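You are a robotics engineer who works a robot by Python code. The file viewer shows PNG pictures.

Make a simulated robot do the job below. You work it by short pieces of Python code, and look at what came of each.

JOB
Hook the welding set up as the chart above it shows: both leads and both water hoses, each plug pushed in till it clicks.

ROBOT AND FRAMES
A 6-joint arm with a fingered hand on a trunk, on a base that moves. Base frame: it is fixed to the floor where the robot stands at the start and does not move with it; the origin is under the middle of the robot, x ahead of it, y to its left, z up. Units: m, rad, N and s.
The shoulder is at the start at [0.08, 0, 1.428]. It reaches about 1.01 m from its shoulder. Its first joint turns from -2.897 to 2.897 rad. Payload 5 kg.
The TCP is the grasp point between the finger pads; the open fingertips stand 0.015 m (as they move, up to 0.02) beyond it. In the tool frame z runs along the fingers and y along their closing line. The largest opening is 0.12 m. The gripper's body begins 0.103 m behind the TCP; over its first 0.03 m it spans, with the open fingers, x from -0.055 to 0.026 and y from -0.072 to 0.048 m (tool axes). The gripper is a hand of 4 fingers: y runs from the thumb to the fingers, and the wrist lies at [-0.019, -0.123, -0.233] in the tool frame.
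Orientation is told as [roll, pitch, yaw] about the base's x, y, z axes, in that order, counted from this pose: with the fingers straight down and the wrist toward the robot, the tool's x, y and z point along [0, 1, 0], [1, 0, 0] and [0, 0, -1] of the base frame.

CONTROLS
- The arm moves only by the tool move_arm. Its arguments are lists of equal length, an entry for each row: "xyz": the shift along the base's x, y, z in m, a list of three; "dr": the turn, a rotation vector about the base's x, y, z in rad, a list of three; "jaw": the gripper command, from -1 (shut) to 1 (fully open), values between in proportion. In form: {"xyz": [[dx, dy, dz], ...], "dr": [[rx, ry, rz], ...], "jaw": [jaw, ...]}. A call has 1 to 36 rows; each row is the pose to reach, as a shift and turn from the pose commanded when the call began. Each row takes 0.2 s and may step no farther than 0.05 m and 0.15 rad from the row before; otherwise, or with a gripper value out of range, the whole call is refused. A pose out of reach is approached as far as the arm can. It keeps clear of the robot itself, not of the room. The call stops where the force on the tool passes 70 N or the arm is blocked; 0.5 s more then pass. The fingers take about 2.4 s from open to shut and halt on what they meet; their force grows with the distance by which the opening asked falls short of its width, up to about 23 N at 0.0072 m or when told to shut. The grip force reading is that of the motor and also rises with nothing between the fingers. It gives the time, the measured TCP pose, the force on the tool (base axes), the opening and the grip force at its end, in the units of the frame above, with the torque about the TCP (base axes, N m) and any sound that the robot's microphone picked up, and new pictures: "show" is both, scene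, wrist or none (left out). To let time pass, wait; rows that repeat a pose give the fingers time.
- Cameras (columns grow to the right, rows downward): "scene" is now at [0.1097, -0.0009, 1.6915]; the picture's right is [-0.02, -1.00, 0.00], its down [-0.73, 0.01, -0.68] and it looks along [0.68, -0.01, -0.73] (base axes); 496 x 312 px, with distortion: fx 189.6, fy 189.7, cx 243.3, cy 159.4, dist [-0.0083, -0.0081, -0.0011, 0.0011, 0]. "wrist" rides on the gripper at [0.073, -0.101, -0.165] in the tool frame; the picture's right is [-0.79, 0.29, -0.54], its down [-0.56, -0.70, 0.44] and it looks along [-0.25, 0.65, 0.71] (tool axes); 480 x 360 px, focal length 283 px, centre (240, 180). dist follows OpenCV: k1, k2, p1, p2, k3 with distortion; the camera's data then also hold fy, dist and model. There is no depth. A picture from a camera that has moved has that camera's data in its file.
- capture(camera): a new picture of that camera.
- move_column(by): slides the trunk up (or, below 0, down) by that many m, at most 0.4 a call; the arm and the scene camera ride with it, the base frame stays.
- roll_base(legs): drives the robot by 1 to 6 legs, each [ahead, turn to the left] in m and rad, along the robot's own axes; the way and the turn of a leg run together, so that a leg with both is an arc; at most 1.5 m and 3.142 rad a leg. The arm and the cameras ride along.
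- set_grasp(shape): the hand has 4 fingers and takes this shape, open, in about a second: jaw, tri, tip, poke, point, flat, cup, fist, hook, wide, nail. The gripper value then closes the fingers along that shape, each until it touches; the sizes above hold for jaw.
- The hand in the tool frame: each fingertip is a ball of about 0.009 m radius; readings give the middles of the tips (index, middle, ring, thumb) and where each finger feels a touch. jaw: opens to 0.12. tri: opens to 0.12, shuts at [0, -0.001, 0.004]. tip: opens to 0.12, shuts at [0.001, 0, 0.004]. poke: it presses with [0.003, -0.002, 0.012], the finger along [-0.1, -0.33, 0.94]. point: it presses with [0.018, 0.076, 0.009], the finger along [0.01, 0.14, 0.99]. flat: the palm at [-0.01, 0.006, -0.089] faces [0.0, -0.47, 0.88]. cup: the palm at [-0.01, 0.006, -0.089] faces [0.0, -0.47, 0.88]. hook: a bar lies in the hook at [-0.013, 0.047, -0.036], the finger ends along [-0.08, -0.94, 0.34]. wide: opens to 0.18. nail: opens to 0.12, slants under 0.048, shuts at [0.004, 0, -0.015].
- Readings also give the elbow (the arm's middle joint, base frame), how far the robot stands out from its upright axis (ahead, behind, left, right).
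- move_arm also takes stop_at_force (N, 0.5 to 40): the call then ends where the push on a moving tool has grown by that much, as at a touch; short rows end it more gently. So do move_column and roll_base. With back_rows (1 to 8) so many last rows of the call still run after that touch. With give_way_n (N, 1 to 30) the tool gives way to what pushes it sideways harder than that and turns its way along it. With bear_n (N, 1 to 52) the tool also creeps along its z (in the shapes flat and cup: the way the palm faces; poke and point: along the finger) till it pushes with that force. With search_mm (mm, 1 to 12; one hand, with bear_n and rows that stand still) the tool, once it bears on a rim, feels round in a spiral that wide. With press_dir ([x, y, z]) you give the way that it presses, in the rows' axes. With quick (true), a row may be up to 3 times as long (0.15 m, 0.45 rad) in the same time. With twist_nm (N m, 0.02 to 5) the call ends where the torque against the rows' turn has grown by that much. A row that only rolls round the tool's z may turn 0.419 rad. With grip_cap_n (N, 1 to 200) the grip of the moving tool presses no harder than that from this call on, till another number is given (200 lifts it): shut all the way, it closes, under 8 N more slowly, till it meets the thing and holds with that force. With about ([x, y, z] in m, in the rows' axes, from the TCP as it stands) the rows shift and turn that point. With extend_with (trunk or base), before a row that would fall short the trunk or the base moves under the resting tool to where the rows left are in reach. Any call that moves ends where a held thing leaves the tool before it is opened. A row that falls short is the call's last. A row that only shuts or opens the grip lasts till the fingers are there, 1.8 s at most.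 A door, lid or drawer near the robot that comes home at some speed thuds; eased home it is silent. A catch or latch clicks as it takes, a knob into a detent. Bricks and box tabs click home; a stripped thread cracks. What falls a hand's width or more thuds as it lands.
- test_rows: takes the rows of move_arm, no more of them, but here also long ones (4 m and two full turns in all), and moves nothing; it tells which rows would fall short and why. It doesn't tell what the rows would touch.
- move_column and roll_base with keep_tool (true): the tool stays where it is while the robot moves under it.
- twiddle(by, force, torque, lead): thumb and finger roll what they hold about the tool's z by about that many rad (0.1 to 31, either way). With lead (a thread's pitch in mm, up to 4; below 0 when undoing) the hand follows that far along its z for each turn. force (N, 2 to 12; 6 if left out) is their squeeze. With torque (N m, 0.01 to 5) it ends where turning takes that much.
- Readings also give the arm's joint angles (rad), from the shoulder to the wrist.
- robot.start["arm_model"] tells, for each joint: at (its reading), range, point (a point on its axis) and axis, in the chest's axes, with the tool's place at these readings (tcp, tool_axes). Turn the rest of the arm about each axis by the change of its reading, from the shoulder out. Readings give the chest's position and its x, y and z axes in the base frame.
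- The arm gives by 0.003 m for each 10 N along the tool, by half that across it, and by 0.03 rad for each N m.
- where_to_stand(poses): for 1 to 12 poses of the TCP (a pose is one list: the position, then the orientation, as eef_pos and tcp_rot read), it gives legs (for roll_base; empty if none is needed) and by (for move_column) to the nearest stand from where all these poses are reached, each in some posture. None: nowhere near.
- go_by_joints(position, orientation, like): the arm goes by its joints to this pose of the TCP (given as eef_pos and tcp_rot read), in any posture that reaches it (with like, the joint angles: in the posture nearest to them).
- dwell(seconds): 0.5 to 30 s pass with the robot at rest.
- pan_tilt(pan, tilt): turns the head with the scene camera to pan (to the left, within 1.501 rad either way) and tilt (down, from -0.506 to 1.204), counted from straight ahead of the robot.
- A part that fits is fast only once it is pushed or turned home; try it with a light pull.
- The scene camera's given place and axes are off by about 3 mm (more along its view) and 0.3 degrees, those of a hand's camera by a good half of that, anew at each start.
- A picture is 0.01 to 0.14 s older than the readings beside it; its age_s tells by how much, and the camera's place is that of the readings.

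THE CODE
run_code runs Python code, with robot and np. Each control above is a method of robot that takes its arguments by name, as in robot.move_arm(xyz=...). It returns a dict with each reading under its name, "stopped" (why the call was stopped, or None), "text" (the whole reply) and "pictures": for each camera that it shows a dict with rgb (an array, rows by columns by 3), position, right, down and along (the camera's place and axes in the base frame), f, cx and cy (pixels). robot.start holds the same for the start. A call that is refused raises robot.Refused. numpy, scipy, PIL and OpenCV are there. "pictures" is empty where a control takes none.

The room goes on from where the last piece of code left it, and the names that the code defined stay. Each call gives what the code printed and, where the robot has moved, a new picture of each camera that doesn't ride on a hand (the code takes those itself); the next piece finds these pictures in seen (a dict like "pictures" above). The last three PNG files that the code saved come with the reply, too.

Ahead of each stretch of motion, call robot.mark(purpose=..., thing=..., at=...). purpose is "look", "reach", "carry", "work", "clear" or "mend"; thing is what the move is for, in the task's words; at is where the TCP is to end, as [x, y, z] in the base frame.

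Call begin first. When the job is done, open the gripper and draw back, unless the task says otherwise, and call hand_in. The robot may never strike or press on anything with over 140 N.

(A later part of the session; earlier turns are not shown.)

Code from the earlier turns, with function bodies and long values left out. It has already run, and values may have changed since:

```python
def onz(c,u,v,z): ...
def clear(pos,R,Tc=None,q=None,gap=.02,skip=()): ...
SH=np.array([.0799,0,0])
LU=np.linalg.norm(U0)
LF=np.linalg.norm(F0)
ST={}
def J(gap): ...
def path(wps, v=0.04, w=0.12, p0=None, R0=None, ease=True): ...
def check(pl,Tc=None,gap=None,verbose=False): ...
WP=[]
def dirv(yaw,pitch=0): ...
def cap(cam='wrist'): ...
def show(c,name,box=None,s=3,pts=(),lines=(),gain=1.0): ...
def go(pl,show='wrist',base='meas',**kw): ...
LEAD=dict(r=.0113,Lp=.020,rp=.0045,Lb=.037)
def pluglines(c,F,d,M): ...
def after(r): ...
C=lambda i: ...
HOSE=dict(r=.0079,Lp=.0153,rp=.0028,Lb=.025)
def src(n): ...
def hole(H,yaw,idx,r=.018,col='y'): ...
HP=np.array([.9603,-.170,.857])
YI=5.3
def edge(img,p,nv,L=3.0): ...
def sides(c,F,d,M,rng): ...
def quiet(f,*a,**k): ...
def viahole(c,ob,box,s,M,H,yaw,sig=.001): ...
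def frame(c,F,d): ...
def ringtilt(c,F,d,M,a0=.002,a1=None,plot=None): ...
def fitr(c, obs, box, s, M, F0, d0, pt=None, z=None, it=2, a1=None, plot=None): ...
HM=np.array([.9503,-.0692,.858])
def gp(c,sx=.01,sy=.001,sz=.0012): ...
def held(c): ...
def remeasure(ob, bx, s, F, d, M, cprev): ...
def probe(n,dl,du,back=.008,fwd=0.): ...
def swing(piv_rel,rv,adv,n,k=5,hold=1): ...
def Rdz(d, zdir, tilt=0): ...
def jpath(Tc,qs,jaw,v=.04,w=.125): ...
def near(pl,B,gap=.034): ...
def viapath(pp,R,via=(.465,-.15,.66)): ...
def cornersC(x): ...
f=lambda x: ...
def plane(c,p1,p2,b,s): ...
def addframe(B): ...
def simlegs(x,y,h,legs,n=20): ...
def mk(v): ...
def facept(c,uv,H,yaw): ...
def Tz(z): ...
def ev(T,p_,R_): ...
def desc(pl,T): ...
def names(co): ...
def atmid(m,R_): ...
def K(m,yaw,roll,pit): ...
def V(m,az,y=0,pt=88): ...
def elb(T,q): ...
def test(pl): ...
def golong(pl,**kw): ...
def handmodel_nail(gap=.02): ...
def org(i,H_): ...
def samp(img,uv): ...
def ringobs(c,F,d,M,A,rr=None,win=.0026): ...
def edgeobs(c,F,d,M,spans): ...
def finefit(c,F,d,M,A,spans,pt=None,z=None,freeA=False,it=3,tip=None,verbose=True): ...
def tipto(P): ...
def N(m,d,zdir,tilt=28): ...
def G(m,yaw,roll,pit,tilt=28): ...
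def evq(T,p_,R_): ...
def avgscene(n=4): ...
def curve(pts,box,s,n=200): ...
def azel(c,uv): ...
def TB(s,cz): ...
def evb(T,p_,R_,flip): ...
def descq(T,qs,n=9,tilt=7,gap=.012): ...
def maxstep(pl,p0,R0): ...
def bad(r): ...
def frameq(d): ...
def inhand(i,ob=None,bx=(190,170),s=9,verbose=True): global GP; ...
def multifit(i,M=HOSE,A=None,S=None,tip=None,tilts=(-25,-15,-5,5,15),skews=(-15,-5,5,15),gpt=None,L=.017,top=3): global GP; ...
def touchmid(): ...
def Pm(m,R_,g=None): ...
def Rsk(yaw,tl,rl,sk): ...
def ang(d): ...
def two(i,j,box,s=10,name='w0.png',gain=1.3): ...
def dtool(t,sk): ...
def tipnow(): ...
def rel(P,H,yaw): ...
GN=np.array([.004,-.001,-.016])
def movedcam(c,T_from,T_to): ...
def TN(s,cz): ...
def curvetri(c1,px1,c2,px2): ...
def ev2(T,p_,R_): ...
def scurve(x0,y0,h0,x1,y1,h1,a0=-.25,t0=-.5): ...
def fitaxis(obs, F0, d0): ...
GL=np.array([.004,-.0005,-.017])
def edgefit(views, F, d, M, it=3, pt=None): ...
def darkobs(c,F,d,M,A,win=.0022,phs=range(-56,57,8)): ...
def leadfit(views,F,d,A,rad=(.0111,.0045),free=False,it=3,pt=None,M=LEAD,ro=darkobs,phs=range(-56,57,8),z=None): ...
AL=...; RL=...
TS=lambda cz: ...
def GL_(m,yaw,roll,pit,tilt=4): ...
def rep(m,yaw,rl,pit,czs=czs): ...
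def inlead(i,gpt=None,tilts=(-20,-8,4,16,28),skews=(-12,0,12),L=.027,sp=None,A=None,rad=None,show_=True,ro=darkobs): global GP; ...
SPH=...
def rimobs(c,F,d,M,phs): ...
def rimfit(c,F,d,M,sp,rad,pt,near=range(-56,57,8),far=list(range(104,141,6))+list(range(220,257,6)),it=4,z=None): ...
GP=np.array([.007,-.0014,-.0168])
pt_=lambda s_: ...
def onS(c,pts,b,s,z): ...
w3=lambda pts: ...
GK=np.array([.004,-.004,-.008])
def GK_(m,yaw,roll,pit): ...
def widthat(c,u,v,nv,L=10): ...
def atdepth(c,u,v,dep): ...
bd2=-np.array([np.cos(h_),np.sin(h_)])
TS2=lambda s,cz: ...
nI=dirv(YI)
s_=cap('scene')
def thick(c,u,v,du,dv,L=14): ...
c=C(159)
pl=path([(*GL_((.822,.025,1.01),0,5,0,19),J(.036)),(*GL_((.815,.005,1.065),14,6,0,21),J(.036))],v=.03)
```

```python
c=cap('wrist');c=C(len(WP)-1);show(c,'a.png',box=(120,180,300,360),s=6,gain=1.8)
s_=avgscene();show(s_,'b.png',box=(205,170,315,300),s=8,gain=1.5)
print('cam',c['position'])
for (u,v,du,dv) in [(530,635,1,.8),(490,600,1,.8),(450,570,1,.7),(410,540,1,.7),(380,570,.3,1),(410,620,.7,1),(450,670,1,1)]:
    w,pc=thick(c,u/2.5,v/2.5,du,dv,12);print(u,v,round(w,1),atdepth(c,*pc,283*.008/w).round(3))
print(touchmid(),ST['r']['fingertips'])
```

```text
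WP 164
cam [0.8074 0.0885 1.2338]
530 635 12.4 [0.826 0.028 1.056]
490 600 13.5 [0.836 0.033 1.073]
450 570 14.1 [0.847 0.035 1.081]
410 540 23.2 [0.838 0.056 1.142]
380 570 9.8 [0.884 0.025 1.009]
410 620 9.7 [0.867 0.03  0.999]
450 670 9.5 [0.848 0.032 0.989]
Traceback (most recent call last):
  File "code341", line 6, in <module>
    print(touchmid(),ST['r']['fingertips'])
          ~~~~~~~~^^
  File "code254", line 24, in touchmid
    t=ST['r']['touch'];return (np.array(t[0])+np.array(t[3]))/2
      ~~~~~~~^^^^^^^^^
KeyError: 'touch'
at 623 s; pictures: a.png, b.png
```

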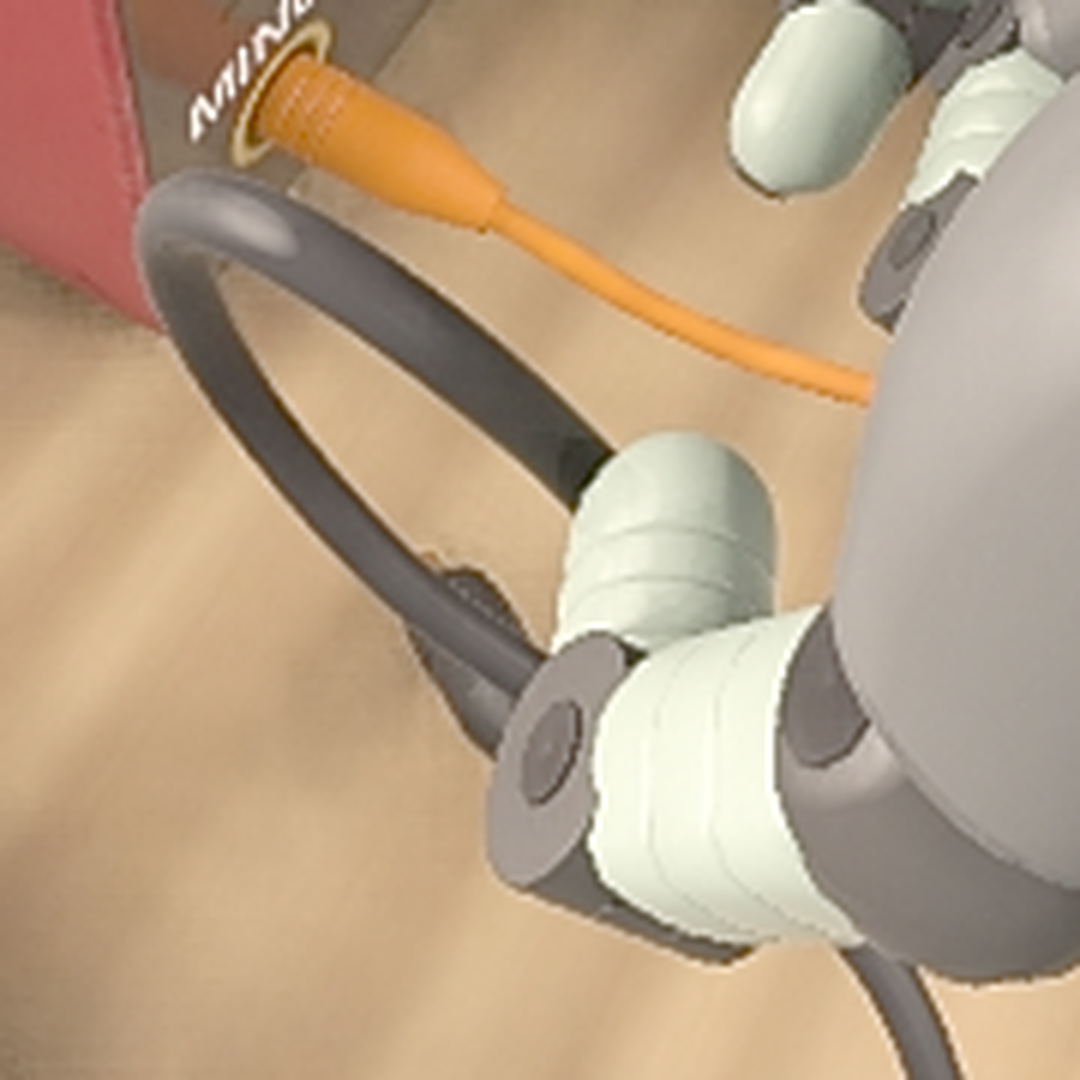

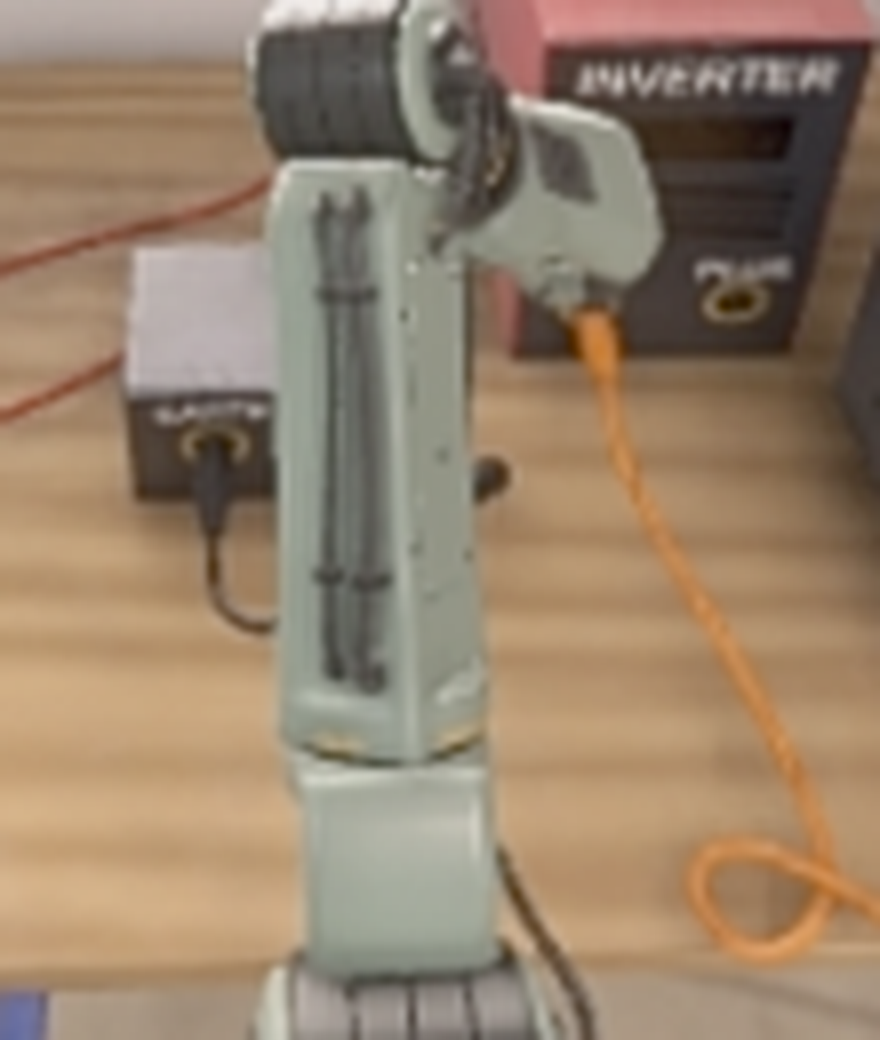

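```python
for a in [((.82,-.03,1.125),14,6,0,24),((.82,-.03,1.125),14,0,0,22),((.82,-.03,1.125),18,0,0,20),((.82,-.03,1.125),18,-6,0,16)]:
    P=GL_(*a);print(a,clear(*P)[0],round(ev2(TS(1.37),*P),2))
```

```text
((0.82, -0.03, 1.125), 14, 6, 0, 24) (0.117, 'index', 'inv') 0.05
((0.82, -0.03, 1.125), 14, 0, 0, 22) (0.118, 'index', 'inv') 0.09
((0.82, -0.03, 1.125), 18, 0, 0, 20) (0.116, 'knuck', 'inv') 0.09
((0.82, -0.03, 1.125), 18, -6, 0, 16) (0.117, 'index', 'inv') 0.12
at 623 s; pictures: none, as the robot has not moved
```

```python
pl=path([(*GL_((.82,-.03,1.125),17,-4,0,20),J(.036))],v=.025);check(pl,gap=.036)
if test(pl):
    robot.mark(purpose='mend',thing='black lead: lift the hand off its loop',at=list(map(float,pl[-1][0])))
    r=go(pl,show='none');c=cap('wrist');show(C(len(WP)-1),'w.png',s=2.5,gain=1.5)
    s_=avgscene();show(s_,'b.png',box=(205,170,315,300),s=8,gain=1.5)
```

```text
rows 5 joint margin 0.11 at 0 clear (0.11, 'knuck', 'inv') at 1 max dq 0.06 end q [-1.44  0.65  0.    1.81 -0.66 -1.88  1.08]
every row is in reach
{'stopped': None, 'time': 624.7, 'eef_pos': [0.8229, -0.0297, 1.1086], 'force': [-0.6, 0.9, -0.5], 'torque': [0.0, 0.0, -0.02], 'finger_gap': 0.0359, 'grasp_force': 0.0, "joints allow a turn about the tool's z of": [0.175, -2.793]}
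tips [0.003, 0.0279, -0.0154] [0.0037, -0.0279, -0.0167] q [-1.438, 0.654, 0.0, 1.815, -0.658, -1.885, 1.077]
err [0.0004 0.0013 0.0009] [ 0.2628  0.0837 -0.2243]
WP 165
at 625 s; pictures: scene, w.png, b.png
```

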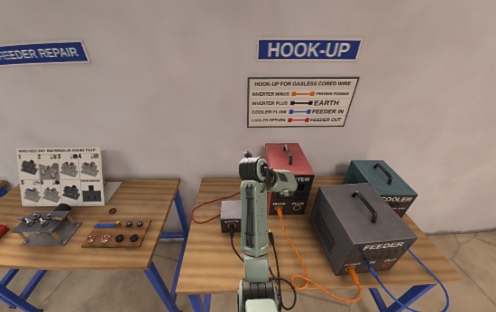

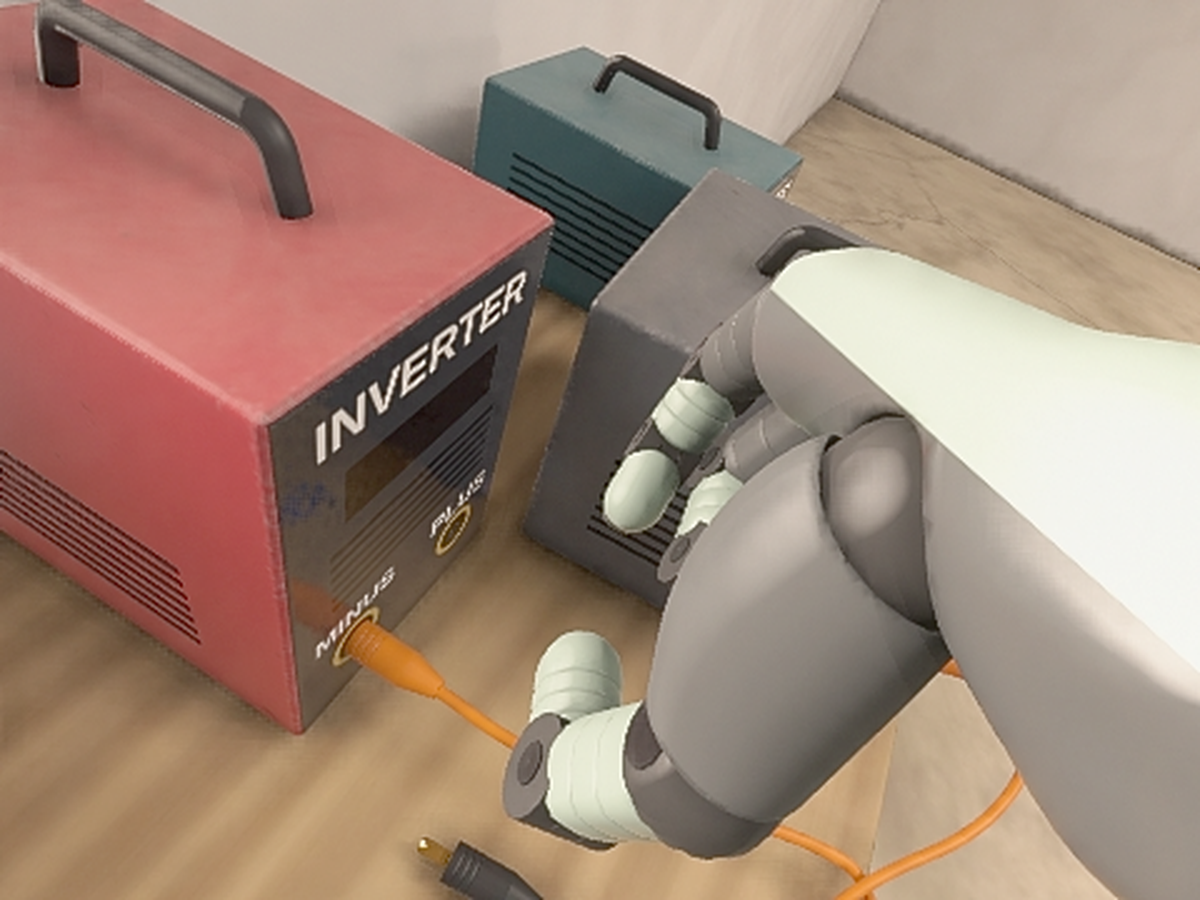

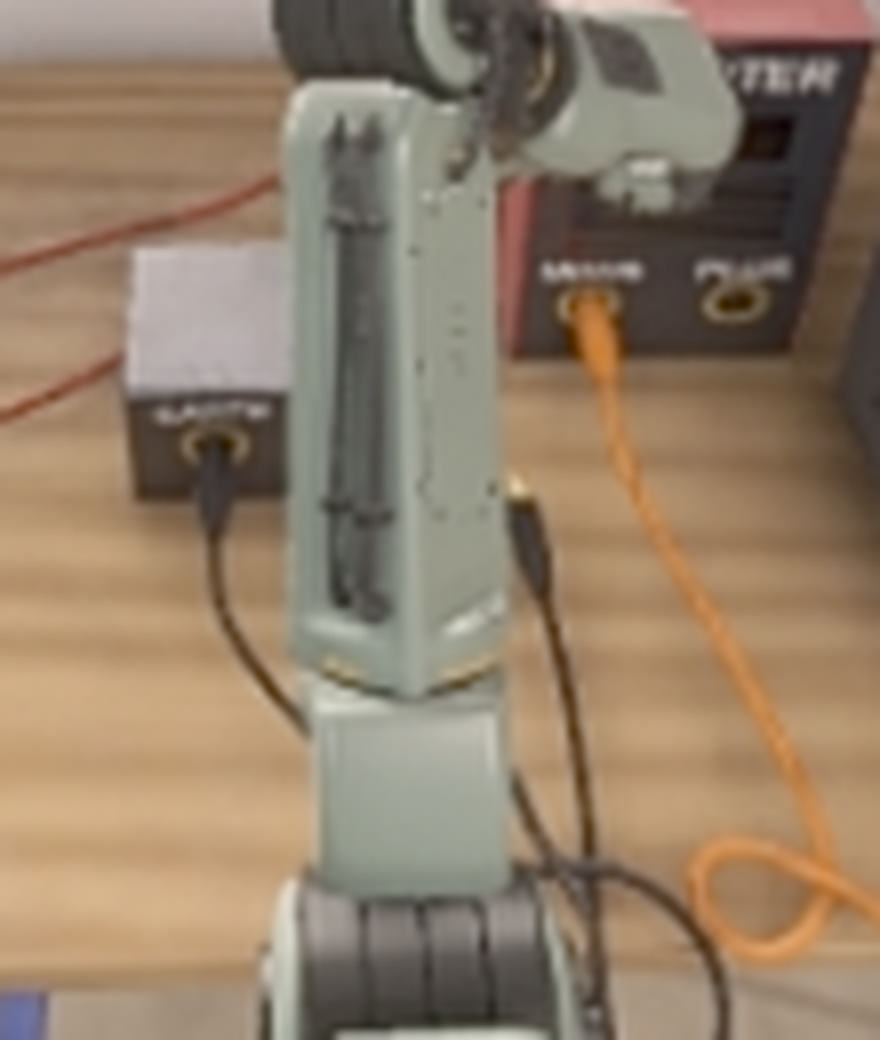

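```python
c=cap('wrist');c=C(len(WP)-1);show(c,'a.png',box=(140,310,240,360),s=10,gain=1.5)
show(s_,'b.png',box=(215,215,325,312),s=9,gain=1.5)
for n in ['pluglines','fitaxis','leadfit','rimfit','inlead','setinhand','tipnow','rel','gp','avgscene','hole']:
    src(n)
print(LEAD,HOSE,AL,RL,GL,GN,GK,GP)
```

```text
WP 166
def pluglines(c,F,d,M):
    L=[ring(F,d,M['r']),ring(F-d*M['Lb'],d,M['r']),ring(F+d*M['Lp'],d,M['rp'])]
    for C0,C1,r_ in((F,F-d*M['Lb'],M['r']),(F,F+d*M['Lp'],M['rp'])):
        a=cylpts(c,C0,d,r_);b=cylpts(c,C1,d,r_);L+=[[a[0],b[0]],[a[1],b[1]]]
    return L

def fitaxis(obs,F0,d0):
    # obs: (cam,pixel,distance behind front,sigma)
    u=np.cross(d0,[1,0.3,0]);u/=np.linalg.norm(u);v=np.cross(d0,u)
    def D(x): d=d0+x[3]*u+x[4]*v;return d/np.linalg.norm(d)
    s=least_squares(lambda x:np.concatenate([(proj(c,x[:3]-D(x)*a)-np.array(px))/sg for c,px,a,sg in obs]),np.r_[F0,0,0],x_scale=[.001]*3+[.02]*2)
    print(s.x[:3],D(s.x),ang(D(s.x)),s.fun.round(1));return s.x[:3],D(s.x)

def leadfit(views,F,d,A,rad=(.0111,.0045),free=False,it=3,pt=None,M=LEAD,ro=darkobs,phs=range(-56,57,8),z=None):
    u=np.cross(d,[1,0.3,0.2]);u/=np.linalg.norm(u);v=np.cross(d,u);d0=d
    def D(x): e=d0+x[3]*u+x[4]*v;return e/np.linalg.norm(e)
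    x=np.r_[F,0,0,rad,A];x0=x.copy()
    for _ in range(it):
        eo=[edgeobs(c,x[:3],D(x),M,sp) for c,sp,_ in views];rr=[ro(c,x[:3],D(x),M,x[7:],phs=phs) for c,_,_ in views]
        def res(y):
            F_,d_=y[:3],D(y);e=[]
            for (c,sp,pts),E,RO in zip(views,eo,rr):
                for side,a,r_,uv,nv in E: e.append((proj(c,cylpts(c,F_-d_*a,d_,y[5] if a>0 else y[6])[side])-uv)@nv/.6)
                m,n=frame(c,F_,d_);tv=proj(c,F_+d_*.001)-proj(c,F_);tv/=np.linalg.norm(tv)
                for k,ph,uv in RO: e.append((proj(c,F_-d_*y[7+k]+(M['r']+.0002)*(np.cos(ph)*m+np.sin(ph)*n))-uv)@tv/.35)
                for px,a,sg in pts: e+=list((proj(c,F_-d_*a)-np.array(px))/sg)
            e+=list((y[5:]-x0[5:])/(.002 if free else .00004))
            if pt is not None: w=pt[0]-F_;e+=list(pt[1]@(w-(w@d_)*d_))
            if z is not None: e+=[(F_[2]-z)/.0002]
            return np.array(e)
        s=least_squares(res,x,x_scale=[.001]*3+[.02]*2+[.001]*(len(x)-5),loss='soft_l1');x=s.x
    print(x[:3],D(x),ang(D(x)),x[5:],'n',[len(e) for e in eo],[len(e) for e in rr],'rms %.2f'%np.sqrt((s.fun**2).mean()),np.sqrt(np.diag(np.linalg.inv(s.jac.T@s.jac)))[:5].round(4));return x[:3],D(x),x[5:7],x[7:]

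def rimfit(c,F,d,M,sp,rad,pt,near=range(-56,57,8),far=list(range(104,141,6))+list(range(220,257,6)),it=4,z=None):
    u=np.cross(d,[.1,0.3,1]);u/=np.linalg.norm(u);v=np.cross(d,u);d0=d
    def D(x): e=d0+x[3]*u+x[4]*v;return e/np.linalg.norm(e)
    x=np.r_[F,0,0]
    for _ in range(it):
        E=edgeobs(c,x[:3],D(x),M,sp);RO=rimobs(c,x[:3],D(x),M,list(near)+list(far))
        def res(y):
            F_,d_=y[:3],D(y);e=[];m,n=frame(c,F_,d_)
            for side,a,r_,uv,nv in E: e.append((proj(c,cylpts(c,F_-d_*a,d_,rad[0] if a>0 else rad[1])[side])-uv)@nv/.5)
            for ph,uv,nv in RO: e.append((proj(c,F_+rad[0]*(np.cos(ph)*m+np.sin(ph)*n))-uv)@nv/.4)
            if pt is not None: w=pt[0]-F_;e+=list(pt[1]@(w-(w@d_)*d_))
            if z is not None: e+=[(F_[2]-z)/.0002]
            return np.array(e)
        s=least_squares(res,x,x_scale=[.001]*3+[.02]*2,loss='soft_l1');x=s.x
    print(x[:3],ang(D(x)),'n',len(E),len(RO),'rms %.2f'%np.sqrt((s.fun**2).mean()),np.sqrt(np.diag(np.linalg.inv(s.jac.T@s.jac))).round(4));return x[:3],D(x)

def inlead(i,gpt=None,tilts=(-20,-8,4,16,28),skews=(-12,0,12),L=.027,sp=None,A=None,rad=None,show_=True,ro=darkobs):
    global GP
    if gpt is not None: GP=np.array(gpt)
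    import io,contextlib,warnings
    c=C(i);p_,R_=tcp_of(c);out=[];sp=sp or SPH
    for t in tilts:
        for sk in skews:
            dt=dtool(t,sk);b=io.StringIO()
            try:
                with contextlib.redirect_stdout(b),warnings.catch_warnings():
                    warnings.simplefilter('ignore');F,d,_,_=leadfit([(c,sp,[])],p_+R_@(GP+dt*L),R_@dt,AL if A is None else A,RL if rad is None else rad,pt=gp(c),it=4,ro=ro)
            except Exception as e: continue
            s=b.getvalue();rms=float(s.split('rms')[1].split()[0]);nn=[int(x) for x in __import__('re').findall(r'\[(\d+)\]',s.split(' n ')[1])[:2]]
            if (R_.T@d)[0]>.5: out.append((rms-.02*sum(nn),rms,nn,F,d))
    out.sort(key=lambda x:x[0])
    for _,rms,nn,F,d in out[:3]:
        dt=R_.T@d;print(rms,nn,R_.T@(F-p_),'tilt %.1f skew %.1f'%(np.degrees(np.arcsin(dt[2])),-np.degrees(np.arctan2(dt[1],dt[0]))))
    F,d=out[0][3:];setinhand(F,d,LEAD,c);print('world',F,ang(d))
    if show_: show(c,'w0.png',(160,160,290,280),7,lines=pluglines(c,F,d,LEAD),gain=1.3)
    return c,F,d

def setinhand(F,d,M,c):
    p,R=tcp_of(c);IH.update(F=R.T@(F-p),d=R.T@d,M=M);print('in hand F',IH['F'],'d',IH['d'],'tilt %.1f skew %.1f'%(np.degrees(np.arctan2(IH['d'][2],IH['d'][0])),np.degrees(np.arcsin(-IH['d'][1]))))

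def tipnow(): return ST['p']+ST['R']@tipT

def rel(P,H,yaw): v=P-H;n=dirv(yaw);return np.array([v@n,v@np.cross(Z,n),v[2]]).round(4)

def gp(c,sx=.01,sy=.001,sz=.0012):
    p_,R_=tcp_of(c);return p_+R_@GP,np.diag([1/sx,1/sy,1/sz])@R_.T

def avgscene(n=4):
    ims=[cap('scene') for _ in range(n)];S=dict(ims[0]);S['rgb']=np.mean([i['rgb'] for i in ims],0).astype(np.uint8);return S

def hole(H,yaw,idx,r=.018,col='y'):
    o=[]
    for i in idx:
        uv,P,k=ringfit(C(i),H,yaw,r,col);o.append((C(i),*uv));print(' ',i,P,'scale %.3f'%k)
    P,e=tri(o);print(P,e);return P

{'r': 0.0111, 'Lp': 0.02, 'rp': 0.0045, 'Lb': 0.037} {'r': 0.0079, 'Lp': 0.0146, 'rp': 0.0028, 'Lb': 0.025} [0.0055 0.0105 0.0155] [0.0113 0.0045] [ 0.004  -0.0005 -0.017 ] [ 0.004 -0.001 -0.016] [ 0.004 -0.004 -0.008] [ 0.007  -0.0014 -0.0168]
at 625 s; pictures: a.png, b.png
```

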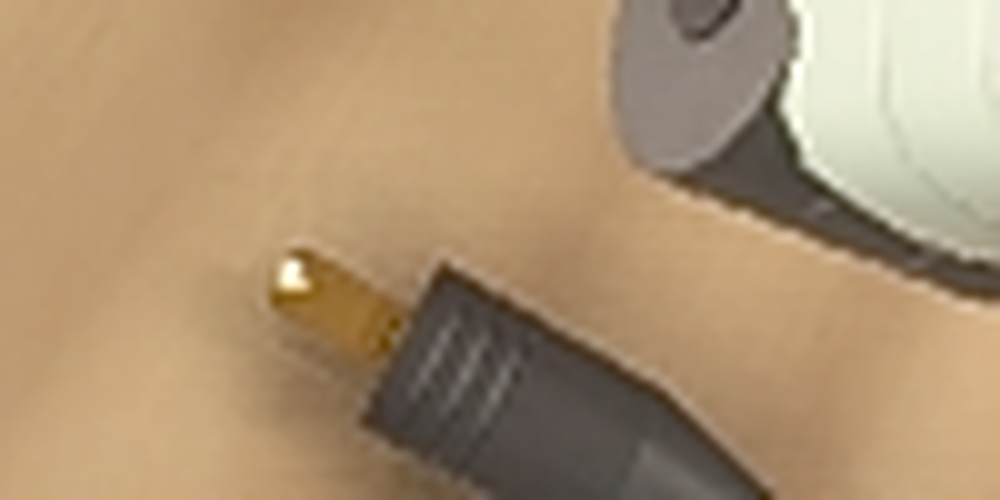

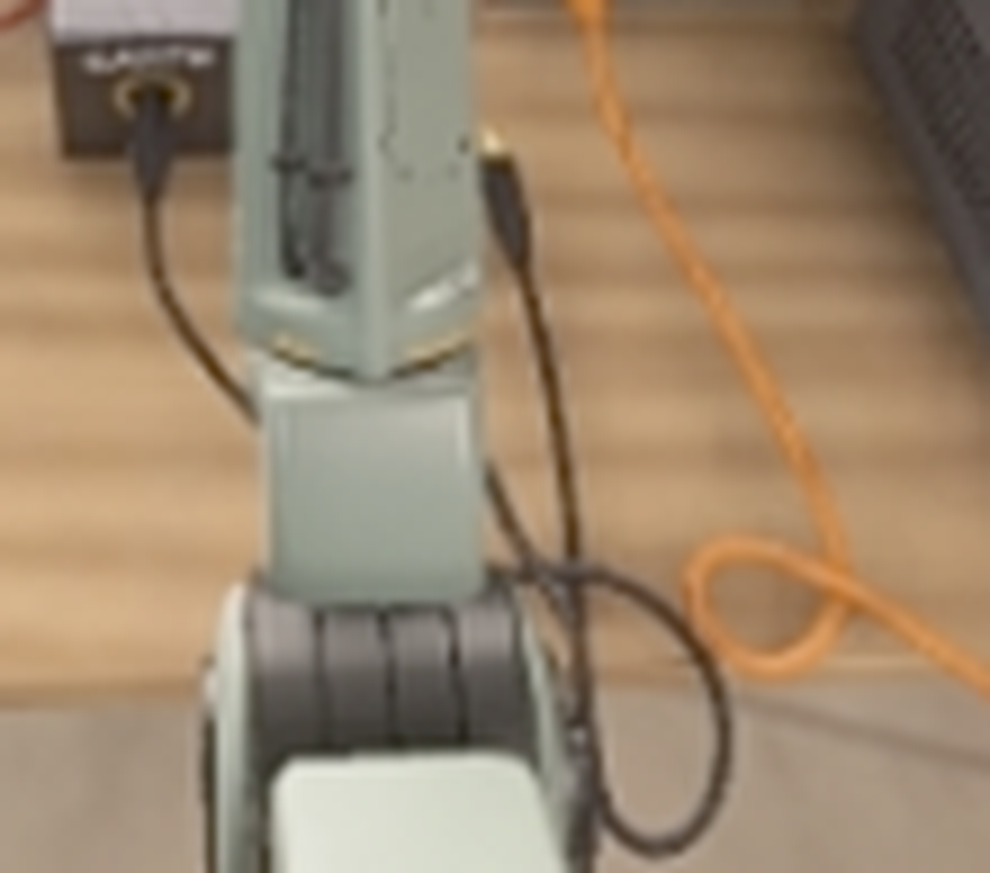

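```python
c=C(166);F0=onz(c,180.3,344.7,.8111);t0=onz(c,168,337.3,.8111);s0=onz(c,201,356.5,.8111);d0=(t0-s0)/np.linalg.norm(t0-s0);print(F0,t0,s0,ang(d0))
print('scene',onz(s_,215+495/9,215+160/9,.8111),onz(s_,215+522/9,215+268/9,.8111))
Fb,db=rimfit(c,F0,d0,LEAD,SPH,RL,None,z=.8111);show(c,'a.png',box=(140,310,240,360),s=10,gain=1.5,lines=pluglines(c,Fb,db,LEAD))
HPn=hole(HP,YI,[150,160,163,166],r=.0176);print(HP)
yb=ang(db)[0];mb=Fb-db*.03
print('pick')
for tl in (14,20,26):
  for rl in (0,6,12):
    P=GL_(mb,yb,rl,0,tl);print(tl,rl,clear(*P,gap=.034),[float(round(ev2(TS(cz),*P),2)) for cz in (1.2,1.25,1.29,1.33,1.37)])
print('PLUS')
for tl in (14,20,26):
  for rl in (-40,-25,-10,0):
    P=GL_(HP-nI*.04,YI,rl,0,tl);print(tl,rl,clear(*P,gap=.022),[float(round(ev2(TS(cz),*P),2)) for cz in (1.1,1.15,1.2,1.25,1.29,1.33)])
print(LU,LF,SH,bd2)
```

```text
[ 0.825  -0.0232  0.8111] [ 0.8454 -0.02    0.8111] [ 0.7917 -0.0293  0.8111] (np.float64(9.9), np.float64(0.0))
scene [ 0.8326 -0.0247  0.8111] [ 0.7683 -0.035   0.8111]
[ 0.827  -0.0235  0.8111] (np.float64(10.6), np.float64(-0.1)) n 36 29 rms 0.53 [0.0001 0.0001 0.0002 0.0068 0.0154]
  150 [ 0.9602 -0.1684  0.8585] scale 1.004
  160 [ 0.9608 -0.1752  0.8532] scale 0.999
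  163 [ 0.9602 -0.1692  0.8609] scale 0.968
  166 [ 0.9606 -0.173   0.8535] scale 0.988
[ 0.9589 -0.1687  0.8601] [0.0005, 0.0008, 0.0016, 0.0009]
[ 0.9603 -0.17    0.857 ]
pick
14 0 [(0.014, 'curl', 'table'), (0.054, 'cam', 'earth')] [0.21, 0.31, 0.4, 0.48, 0.58]
14 6 [(0.01, 'curl', 'table'), (0.07, 'cam', 'earth')] [0.17, 0.28, 0.36, 0.46, 0.55]
14 12 [(0.006, 'curl', 'table'), (0.087, 'cam', 'earth')] [0.13, 0.24, 0.33, 0.43, 0.53]
20 0 [(0.009, 'curl', 'table'), (0.064, 'cam', 'earth')] [0.29, 0.39, 0.48, 0.57, 0.66]
20 6 [(0.005, 'curl', 'table'), (0.079, 'cam', 'earth')] [0.24, 0.35, 0.44, 0.54, 0.64]
20 12 [(0.001, 'curl', 'table'), (0.09, 'thumb', 'earth')] [0.2, 0.31, 0.41, 0.51, 0.61]
26 0 [(0.005, 'curl', 'table'), (0.075, 'cam', 'earth')] [0.37, 0.48, 0.57, 0.66, 0.69]
26 6 [(0.0, 'curl', 'table'), (0.088, 'cam', 'earth')] [0.32, 0.44, 0.53, 0.63, 0.73]
26 12 [(-0.004, 'curl', 'table'), (0.091, 'thumb', 'earth')] [0.28, 0.4, 0.5, 0.6, 0.7]
PLUS
14 -40 [(0.015, 'cam', 'inv'), (0.024, 'wrist', 'earth')] [0.6, 0.63, 0.61, 0.43, 0.17, -9.0]
14 -25 [(-0.006, 'cam', 'inv'), (0.028, 'knuck', 'feed')] [0.48, 0.54, 0.6, 0.61, 0.47, 0.26]
14 -10 [(-0.018, 'cam', 'inv'), (0.016, 'knuck', 'feed')] [0.36, 0.43, 0.51, 0.59, 0.58, 0.45]
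14 0 [(-0.018, 'cam', 'inv'), (0.009, 'knuck', 'feed')] [0.28, 0.36, 0.44, 0.54, 0.6, 0.48]
20 -40 [(0.023, 'cam', 'inv'), (0.034, 'wrist', 'earth')] [0.68, 0.72, 0.72, 0.57, 0.38, -0.03]
20 -25 [(0.006, 'cam', 'inv'), (0.028, 'knuck', 'feed')] [0.55, 0.61, 0.67, 0.72, 0.6, 0.44]
20 -10 [(-0.0, 'cam', 'inv'), (0.016, 'knuck', 'feed')] [0.41, 0.48, 0.57, 0.65, 0.7, 0.58]
20 0 [(-0.0, 'cam', 'inv'), (0.009, 'knuck', 'feed')] [0.33, 0.41, 0.49, 0.59, 0.68, 0.61]
26 -40 [(0.028, 'index', 'inv'), (0.033, 'curl', 'feed')] [0.77, 0.8, 0.82, 0.67, 0.51, 0.26]
26 -25 [(0.022, 'cam', 'inv'), (0.027, 'curl', 'feed')] [0.62, 0.69, 0.75, 0.81, 0.69, 0.55]
26 -10 [(0.016, 'knuck', 'feed'), (0.018, 'cam', 'inv')] [0.47, 0.55, 0.63, 0.73, 0.79, 0.67]
26 0 [(0.009, 'knuck', 'feed'), (0.018, 'cam', 'inv')] [0.38, 0.47, 0.56, 0.66, 0.74, 0.71]
0.4089650963101863 0.3420718730602283 [0.0799 0.     0.    ] [-0.219   0.9757]
at 625 s; pictures: a.png
```

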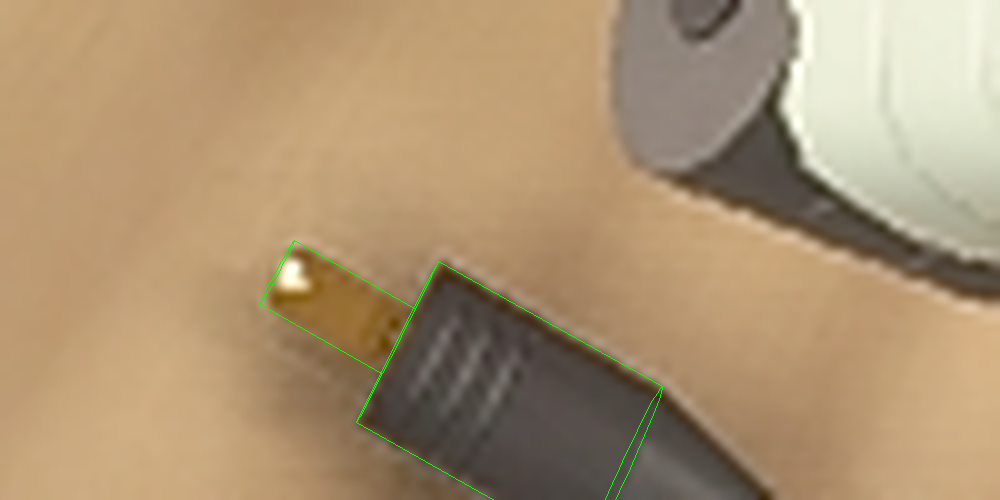

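```python
mb=Fb-db*.029;mb[2]=.8125
robot.mark(purpose='reach',thing='free plug of the black lead',at=list(map(float,GL_(mb,yb,0,0,23)[0])))
r=robot.move_column(by=-.12);after(r)
pl=path([(*GL_(mb+[0,0,.035],yb,0,0,23),J(.034))],v=.035);check(pl,gap=.034)
if test(pl):
    r=go(pl,show='none');c=cap('wrist');c=C(len(WP)-1);show(c,'w.png',s=2.5,gain=1.4,lines=pluglines(c,Fb,db,LEAD))
```

```text
{'stopped': None, 'time': 626.9, 'eef_pos': [0.8229, -0.0289, 0.9895], 'force': [0.3, -0.5, 0.3], 'torque': [-0.01, 0.0, -0.01], 'finger_gap': 0.0359, 'grasp_force': 0.1}
tips [0.003, 0.0279, -0.0154] [0.0037, -0.0279, -0.0167] q [-1.438, 0.653, 0.0, 1.813, -0.658, -1.883, 1.08]
rows 7 joint margin 0.14 at 0 clear (0.043, 'curl', 'table') at 6 max dq 0.06 end q [-1.44  0.4   0.    1.73 -0.61 -1.65  1.42]
every row is in reach
{'stopped': None, 'time': 628.7, 'eef_pos': [0.7997, -0.0295, 0.8277], 'force': [-0.7, 0.2, -0.2], 'torque': [-0.06, -0.04, -0.04], 'finger_gap': 0.0347, 'grasp_force': 0.0, "joints allow a turn about the tool's z of": [0.698, -3.491]}
tips [0.0032, 0.0275, -0.015] [0.0033, -0.0269, -0.0156] q [-1.438, 0.394, 0.0, 1.73, -0.611, -1.646, 1.41]
err [-0.0018 -0.0007 -0.0026] [-0.1492  0.1715  0.2743]
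WP 167
at 629 s; pictures: scene, w.png
```

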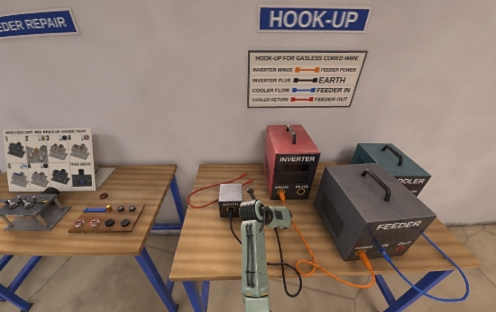

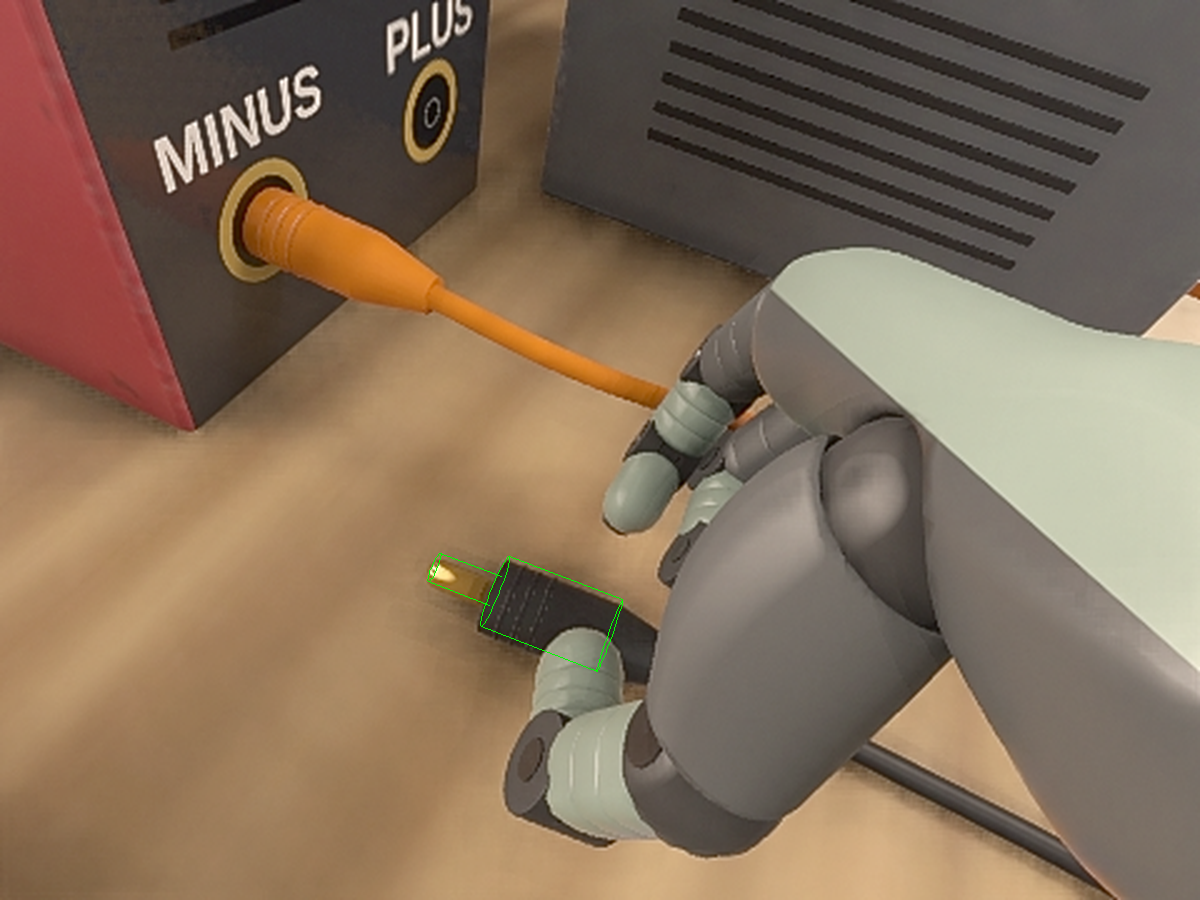

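```python
c=C(167)
Fb2,db2=rimfit(c,Fb,db,LEAD,SPH,RL,None,z=.8111)
print(leadfit([(C(167),SPH,[]),(C(166),SPH,[])],Fb2,db2,AL,RL)[:2])
HPn=hole(HP,YI,[149,150,151,167],r=.0176)
show(c,'a.png',box=(70,45,190,140),s=9,gain=1.3)
show(c,'b.png',box=(160,205,270,285),s=9,gain=1.5,lines=pluglines(c,Fb2,db2,LEAD))
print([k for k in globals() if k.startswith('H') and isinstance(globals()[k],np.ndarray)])
print(HM if 'HM' in globals() else '')
```

```text
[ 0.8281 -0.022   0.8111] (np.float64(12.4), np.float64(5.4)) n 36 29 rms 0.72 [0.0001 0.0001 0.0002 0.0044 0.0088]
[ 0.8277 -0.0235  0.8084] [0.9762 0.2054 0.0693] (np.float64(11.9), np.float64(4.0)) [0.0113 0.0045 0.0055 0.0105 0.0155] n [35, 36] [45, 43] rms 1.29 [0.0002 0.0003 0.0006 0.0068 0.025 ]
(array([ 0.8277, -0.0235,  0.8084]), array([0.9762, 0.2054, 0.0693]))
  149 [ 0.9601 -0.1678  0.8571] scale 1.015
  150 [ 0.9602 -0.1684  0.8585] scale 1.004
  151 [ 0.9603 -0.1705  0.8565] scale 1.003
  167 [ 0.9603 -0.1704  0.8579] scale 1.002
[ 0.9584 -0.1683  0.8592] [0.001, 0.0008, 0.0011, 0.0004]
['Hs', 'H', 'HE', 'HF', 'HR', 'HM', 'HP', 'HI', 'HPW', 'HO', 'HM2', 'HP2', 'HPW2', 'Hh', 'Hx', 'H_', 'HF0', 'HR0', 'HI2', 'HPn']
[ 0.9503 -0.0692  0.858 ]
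at 629 s; pictures: a.png, b.png
```

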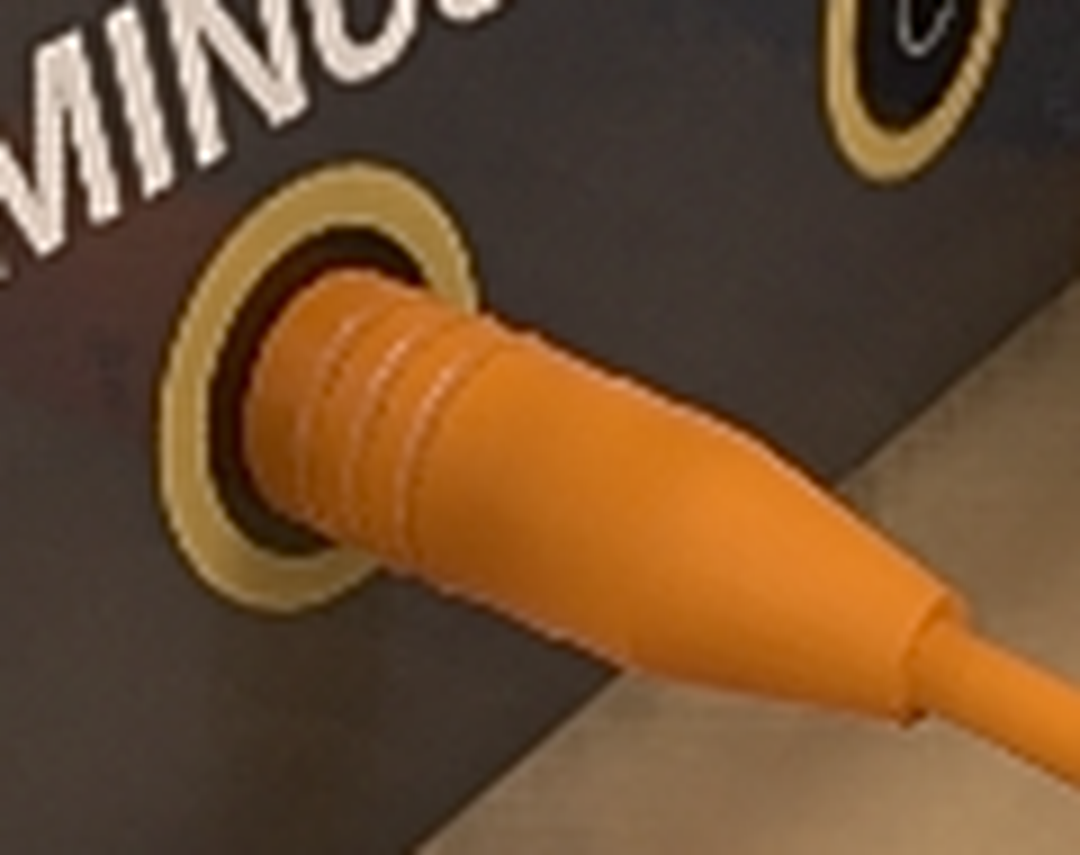

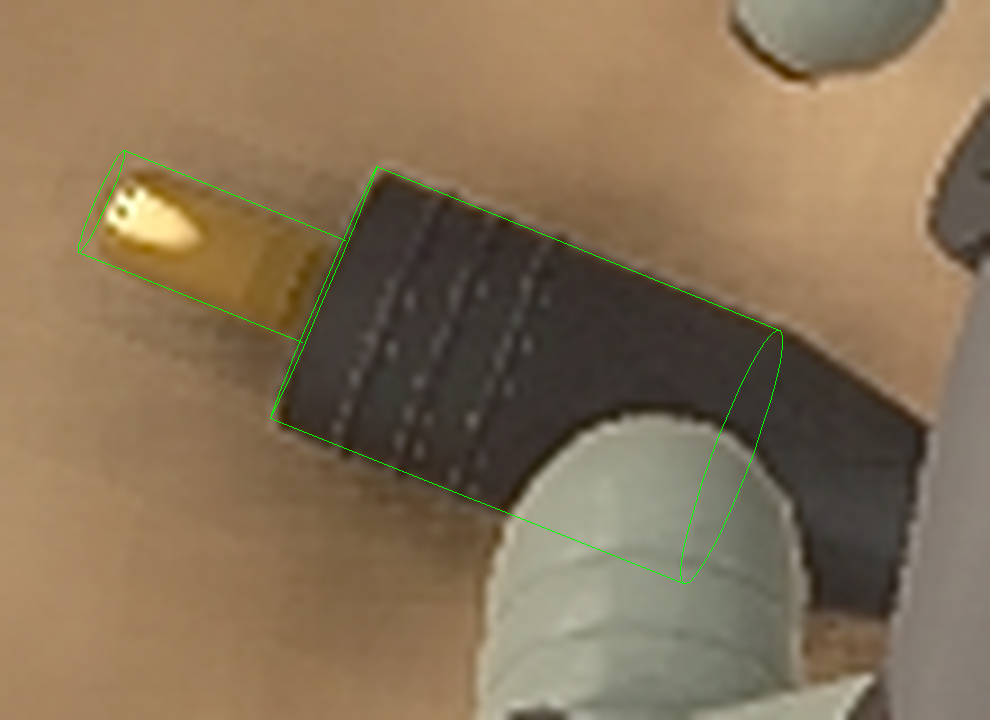

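```python
yb=11.5;mb=np.array([.8279,-.0225,.8111])-dirv(yb)*.028;mb[2]=.8125
P=GL_(mb,yb,0,0,23);robot.mark(purpose='reach',thing='free plug of the black lead',at=list(map(float,P[0])))
pl=path([(*P,J(.034))],v=.012,ease=False);print(len(pl))
r=go(pl,show='none',base='cmd',stop_at_force=5)
print('pinch',ST['p']+ST['R']@GL,mb)
r=robot.move_arm(xyz=[[0,0,0]]*4,dr=[[0,0,0]]*4,jaw=[J(.034)]*4,bear_n=3,press_dir=[0,0,-1]);after(r);print('pinch',ST['p']+ST['R']@GL,r.get('touch'))
c=cap('wrist');c=C(len(WP)-1);show(c,'w.png',box=(150,130,330,300),s=5,gain=1.4)
```

```text
3
{'stopped': "stopped in row 3: the force on the tool changed by as much as was asked; the commanded pose now lies on the row's line, as far along as the tool got", 'time': 630.9, 'eef_pos': [0.802, -0.0303, 0.8004], 'force': [-0.1, -0.2, 3.6], 'torque': [-0.11, 0.04, -0.01], 'finger_gap': 0.0345, 'grasp_force': 0.0, 'touch': [None, [-0.0143, 0.0005, -0.0286], None, None], "joints allow a turn about the tool's z of": [0.873, -3.665], 'stopped in row 3': "the force on the tool changed by as much as was asked; the commanded pose now lies on the row's line, as far along as the tool got"}
tips [0.0032, 0.0275, -0.015] [0.0033, -0.0269, -0.0156] q [-1.438, 0.368, 0.0, 1.677, -0.607, -1.576, 1.447]
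err [-0.0015 -0.0023  0.0051] [-0.3427  0.2475  0.004 ]
pinch [ 0.7991 -0.0303  0.8176] [ 0.8005 -0.0281  0.8125]

{'stopped': None, 'time': 632.0, 'eef_pos': [0.8018, -0.0296, 0.8001], 'force': [-2.6, -0.3, 3.4], 'mean force': [-1.28, 0.16, 2.97], 'torque': [-0.09, 0.0, -0.07], 'finger_gap': 0.0336, 'grasp_force': 0.1, 'touch': [None, [-0.0143, 0.001, -0.0268], None, None], "joints allow a turn about the tool's z of": [0.873, -3.665]}
tips [0.003, 0.0264, -0.0146] [0.0033, -0.0269, -0.0156] q [-1.438, 0.37, 0.0, 1.677, -0.607, -1.58, 1.449]
pinch [ 0.7989 -0.0296  0.8173] [None, [-0.0143, 0.001, -0.0268], None, None]
WP 168
at 632 s; pictures: scene, w.png
```

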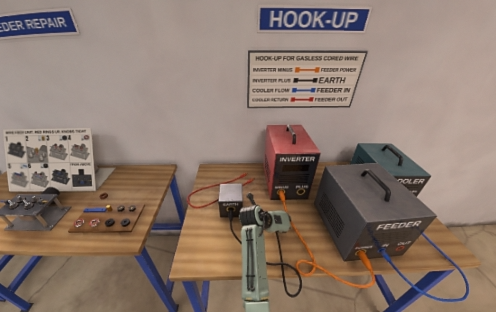

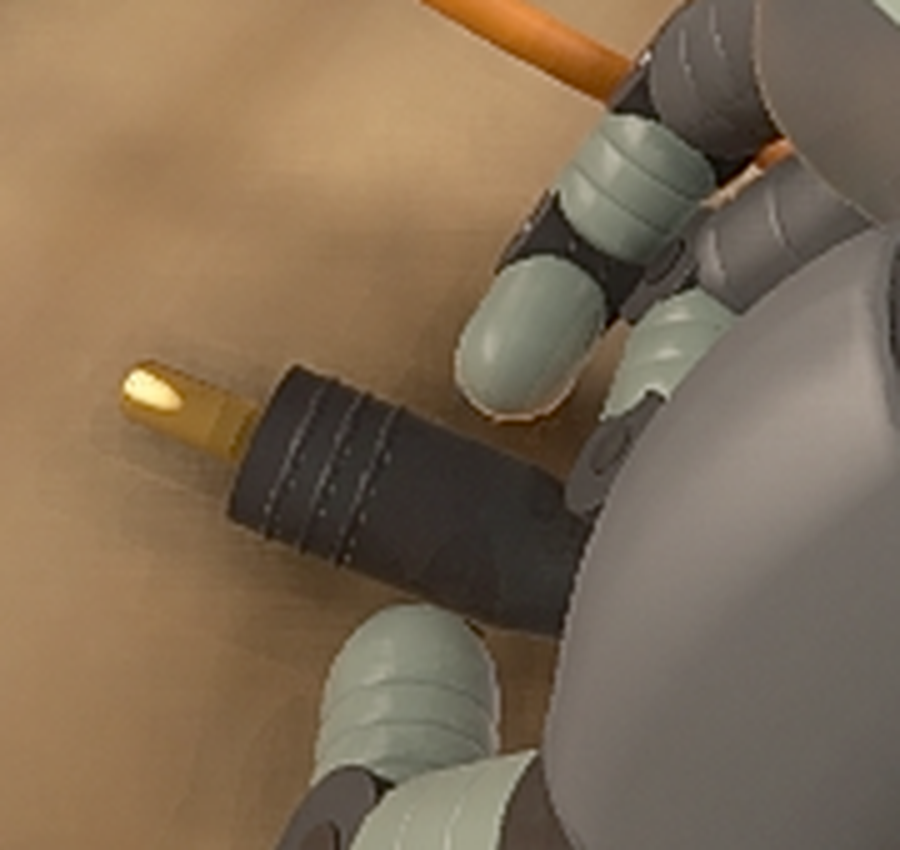

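```python
Fb3,db3=rimfit(C(168),Fb2,db2,LEAD,SPH,RL,None,z=.8111)
mb=Fb3-dirv(yb)*.031;mb[2]=.8135;print(mb)
P=GL_(mb,yb,0,0,13)
pl=path([(*GL_(mb+[0,0,.0025],yb,0,0,17),J(.034)),(*P,J(.034))],v=.012,w=.07,ease=False);print(len(pl))
r=go(pl,show='none',stop_at_force=5)
print('pinch',ST['p']+ST['R']@GL,mb)
r=robot.move_arm(xyz=[[0,0,0]]*3,dr=[[0,0,0]]*3,jaw=[J(.034)]*3,bear_n=3,press_dir=[0,0,-1]);after(r);print('pinch',ST['p']+ST['R']@GL,r.get('touch'))
c=cap('wrist');c=C(len(WP)-1);show(c,'w.png',box=(150,130,330,300),s=5,gain=1.4)
```

```text
[ 0.8294 -0.0236  0.811 ] (np.float64(12.4), np.float64(6.0)) n 32 29 rms 1.01 [0.0001 0.0002 0.0002 0.0055 0.0083]
[ 0.799  -0.0298  0.8135]
3
{'stopped': None, 'time': 633.2, 'eef_pos': [0.7992, -0.0298, 0.7957], 'force': [-2.6, -0.3, 3.5], 'torque': [-0.07, -0.02, -0.14], 'finger_gap': 0.0336, 'grasp_force': 0.0, 'touch': [None, [-0.0125, 0.0011, -0.0283], None, None], "joints allow a turn about the tool's z of": [0.698, -3.665]}
tips [0.0033, 0.0263, -0.0142] [0.0033, -0.0269, -0.0156] q [-1.44, 0.454, 0.0, 1.58, -0.618, -1.698, 1.36]
err [ 0.0001  0.0005 -0.0003] [ 0.4177 -0.3309 -0.111 ]
pinch [ 0.7991 -0.0294  0.8132] [ 0.799  -0.0298  0.8135]

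{'stopped': None, 'time': 634.1, 'eef_pos': [0.7991, -0.0302, 0.7959], 'force': [-3.1, -0.6, 4.2], 'mean force': [-2.73, -0.11, 4.07], 'torque': [-0.07, -0.05, -0.13], 'finger_gap': 0.0346, 'grasp_force': 0.0, 'touch': [None, [-0.0122, 0.0011, -0.0278], None, None], "joints allow a turn about the tool's z of": [0.698, -3.665]}
tips [0.0029, 0.0273, -0.0145] [0.0033, -0.0269, -0.0156] q [-1.438, 0.454, 0.0, 1.58, -0.616, -1.698, 1.358]
pinch [ 0.799  -0.0298  0.8134] [None, [-0.0122, 0.0011, -0.0278], None, None]
WP 169
at 634 s; pictures: scene, w.png
```

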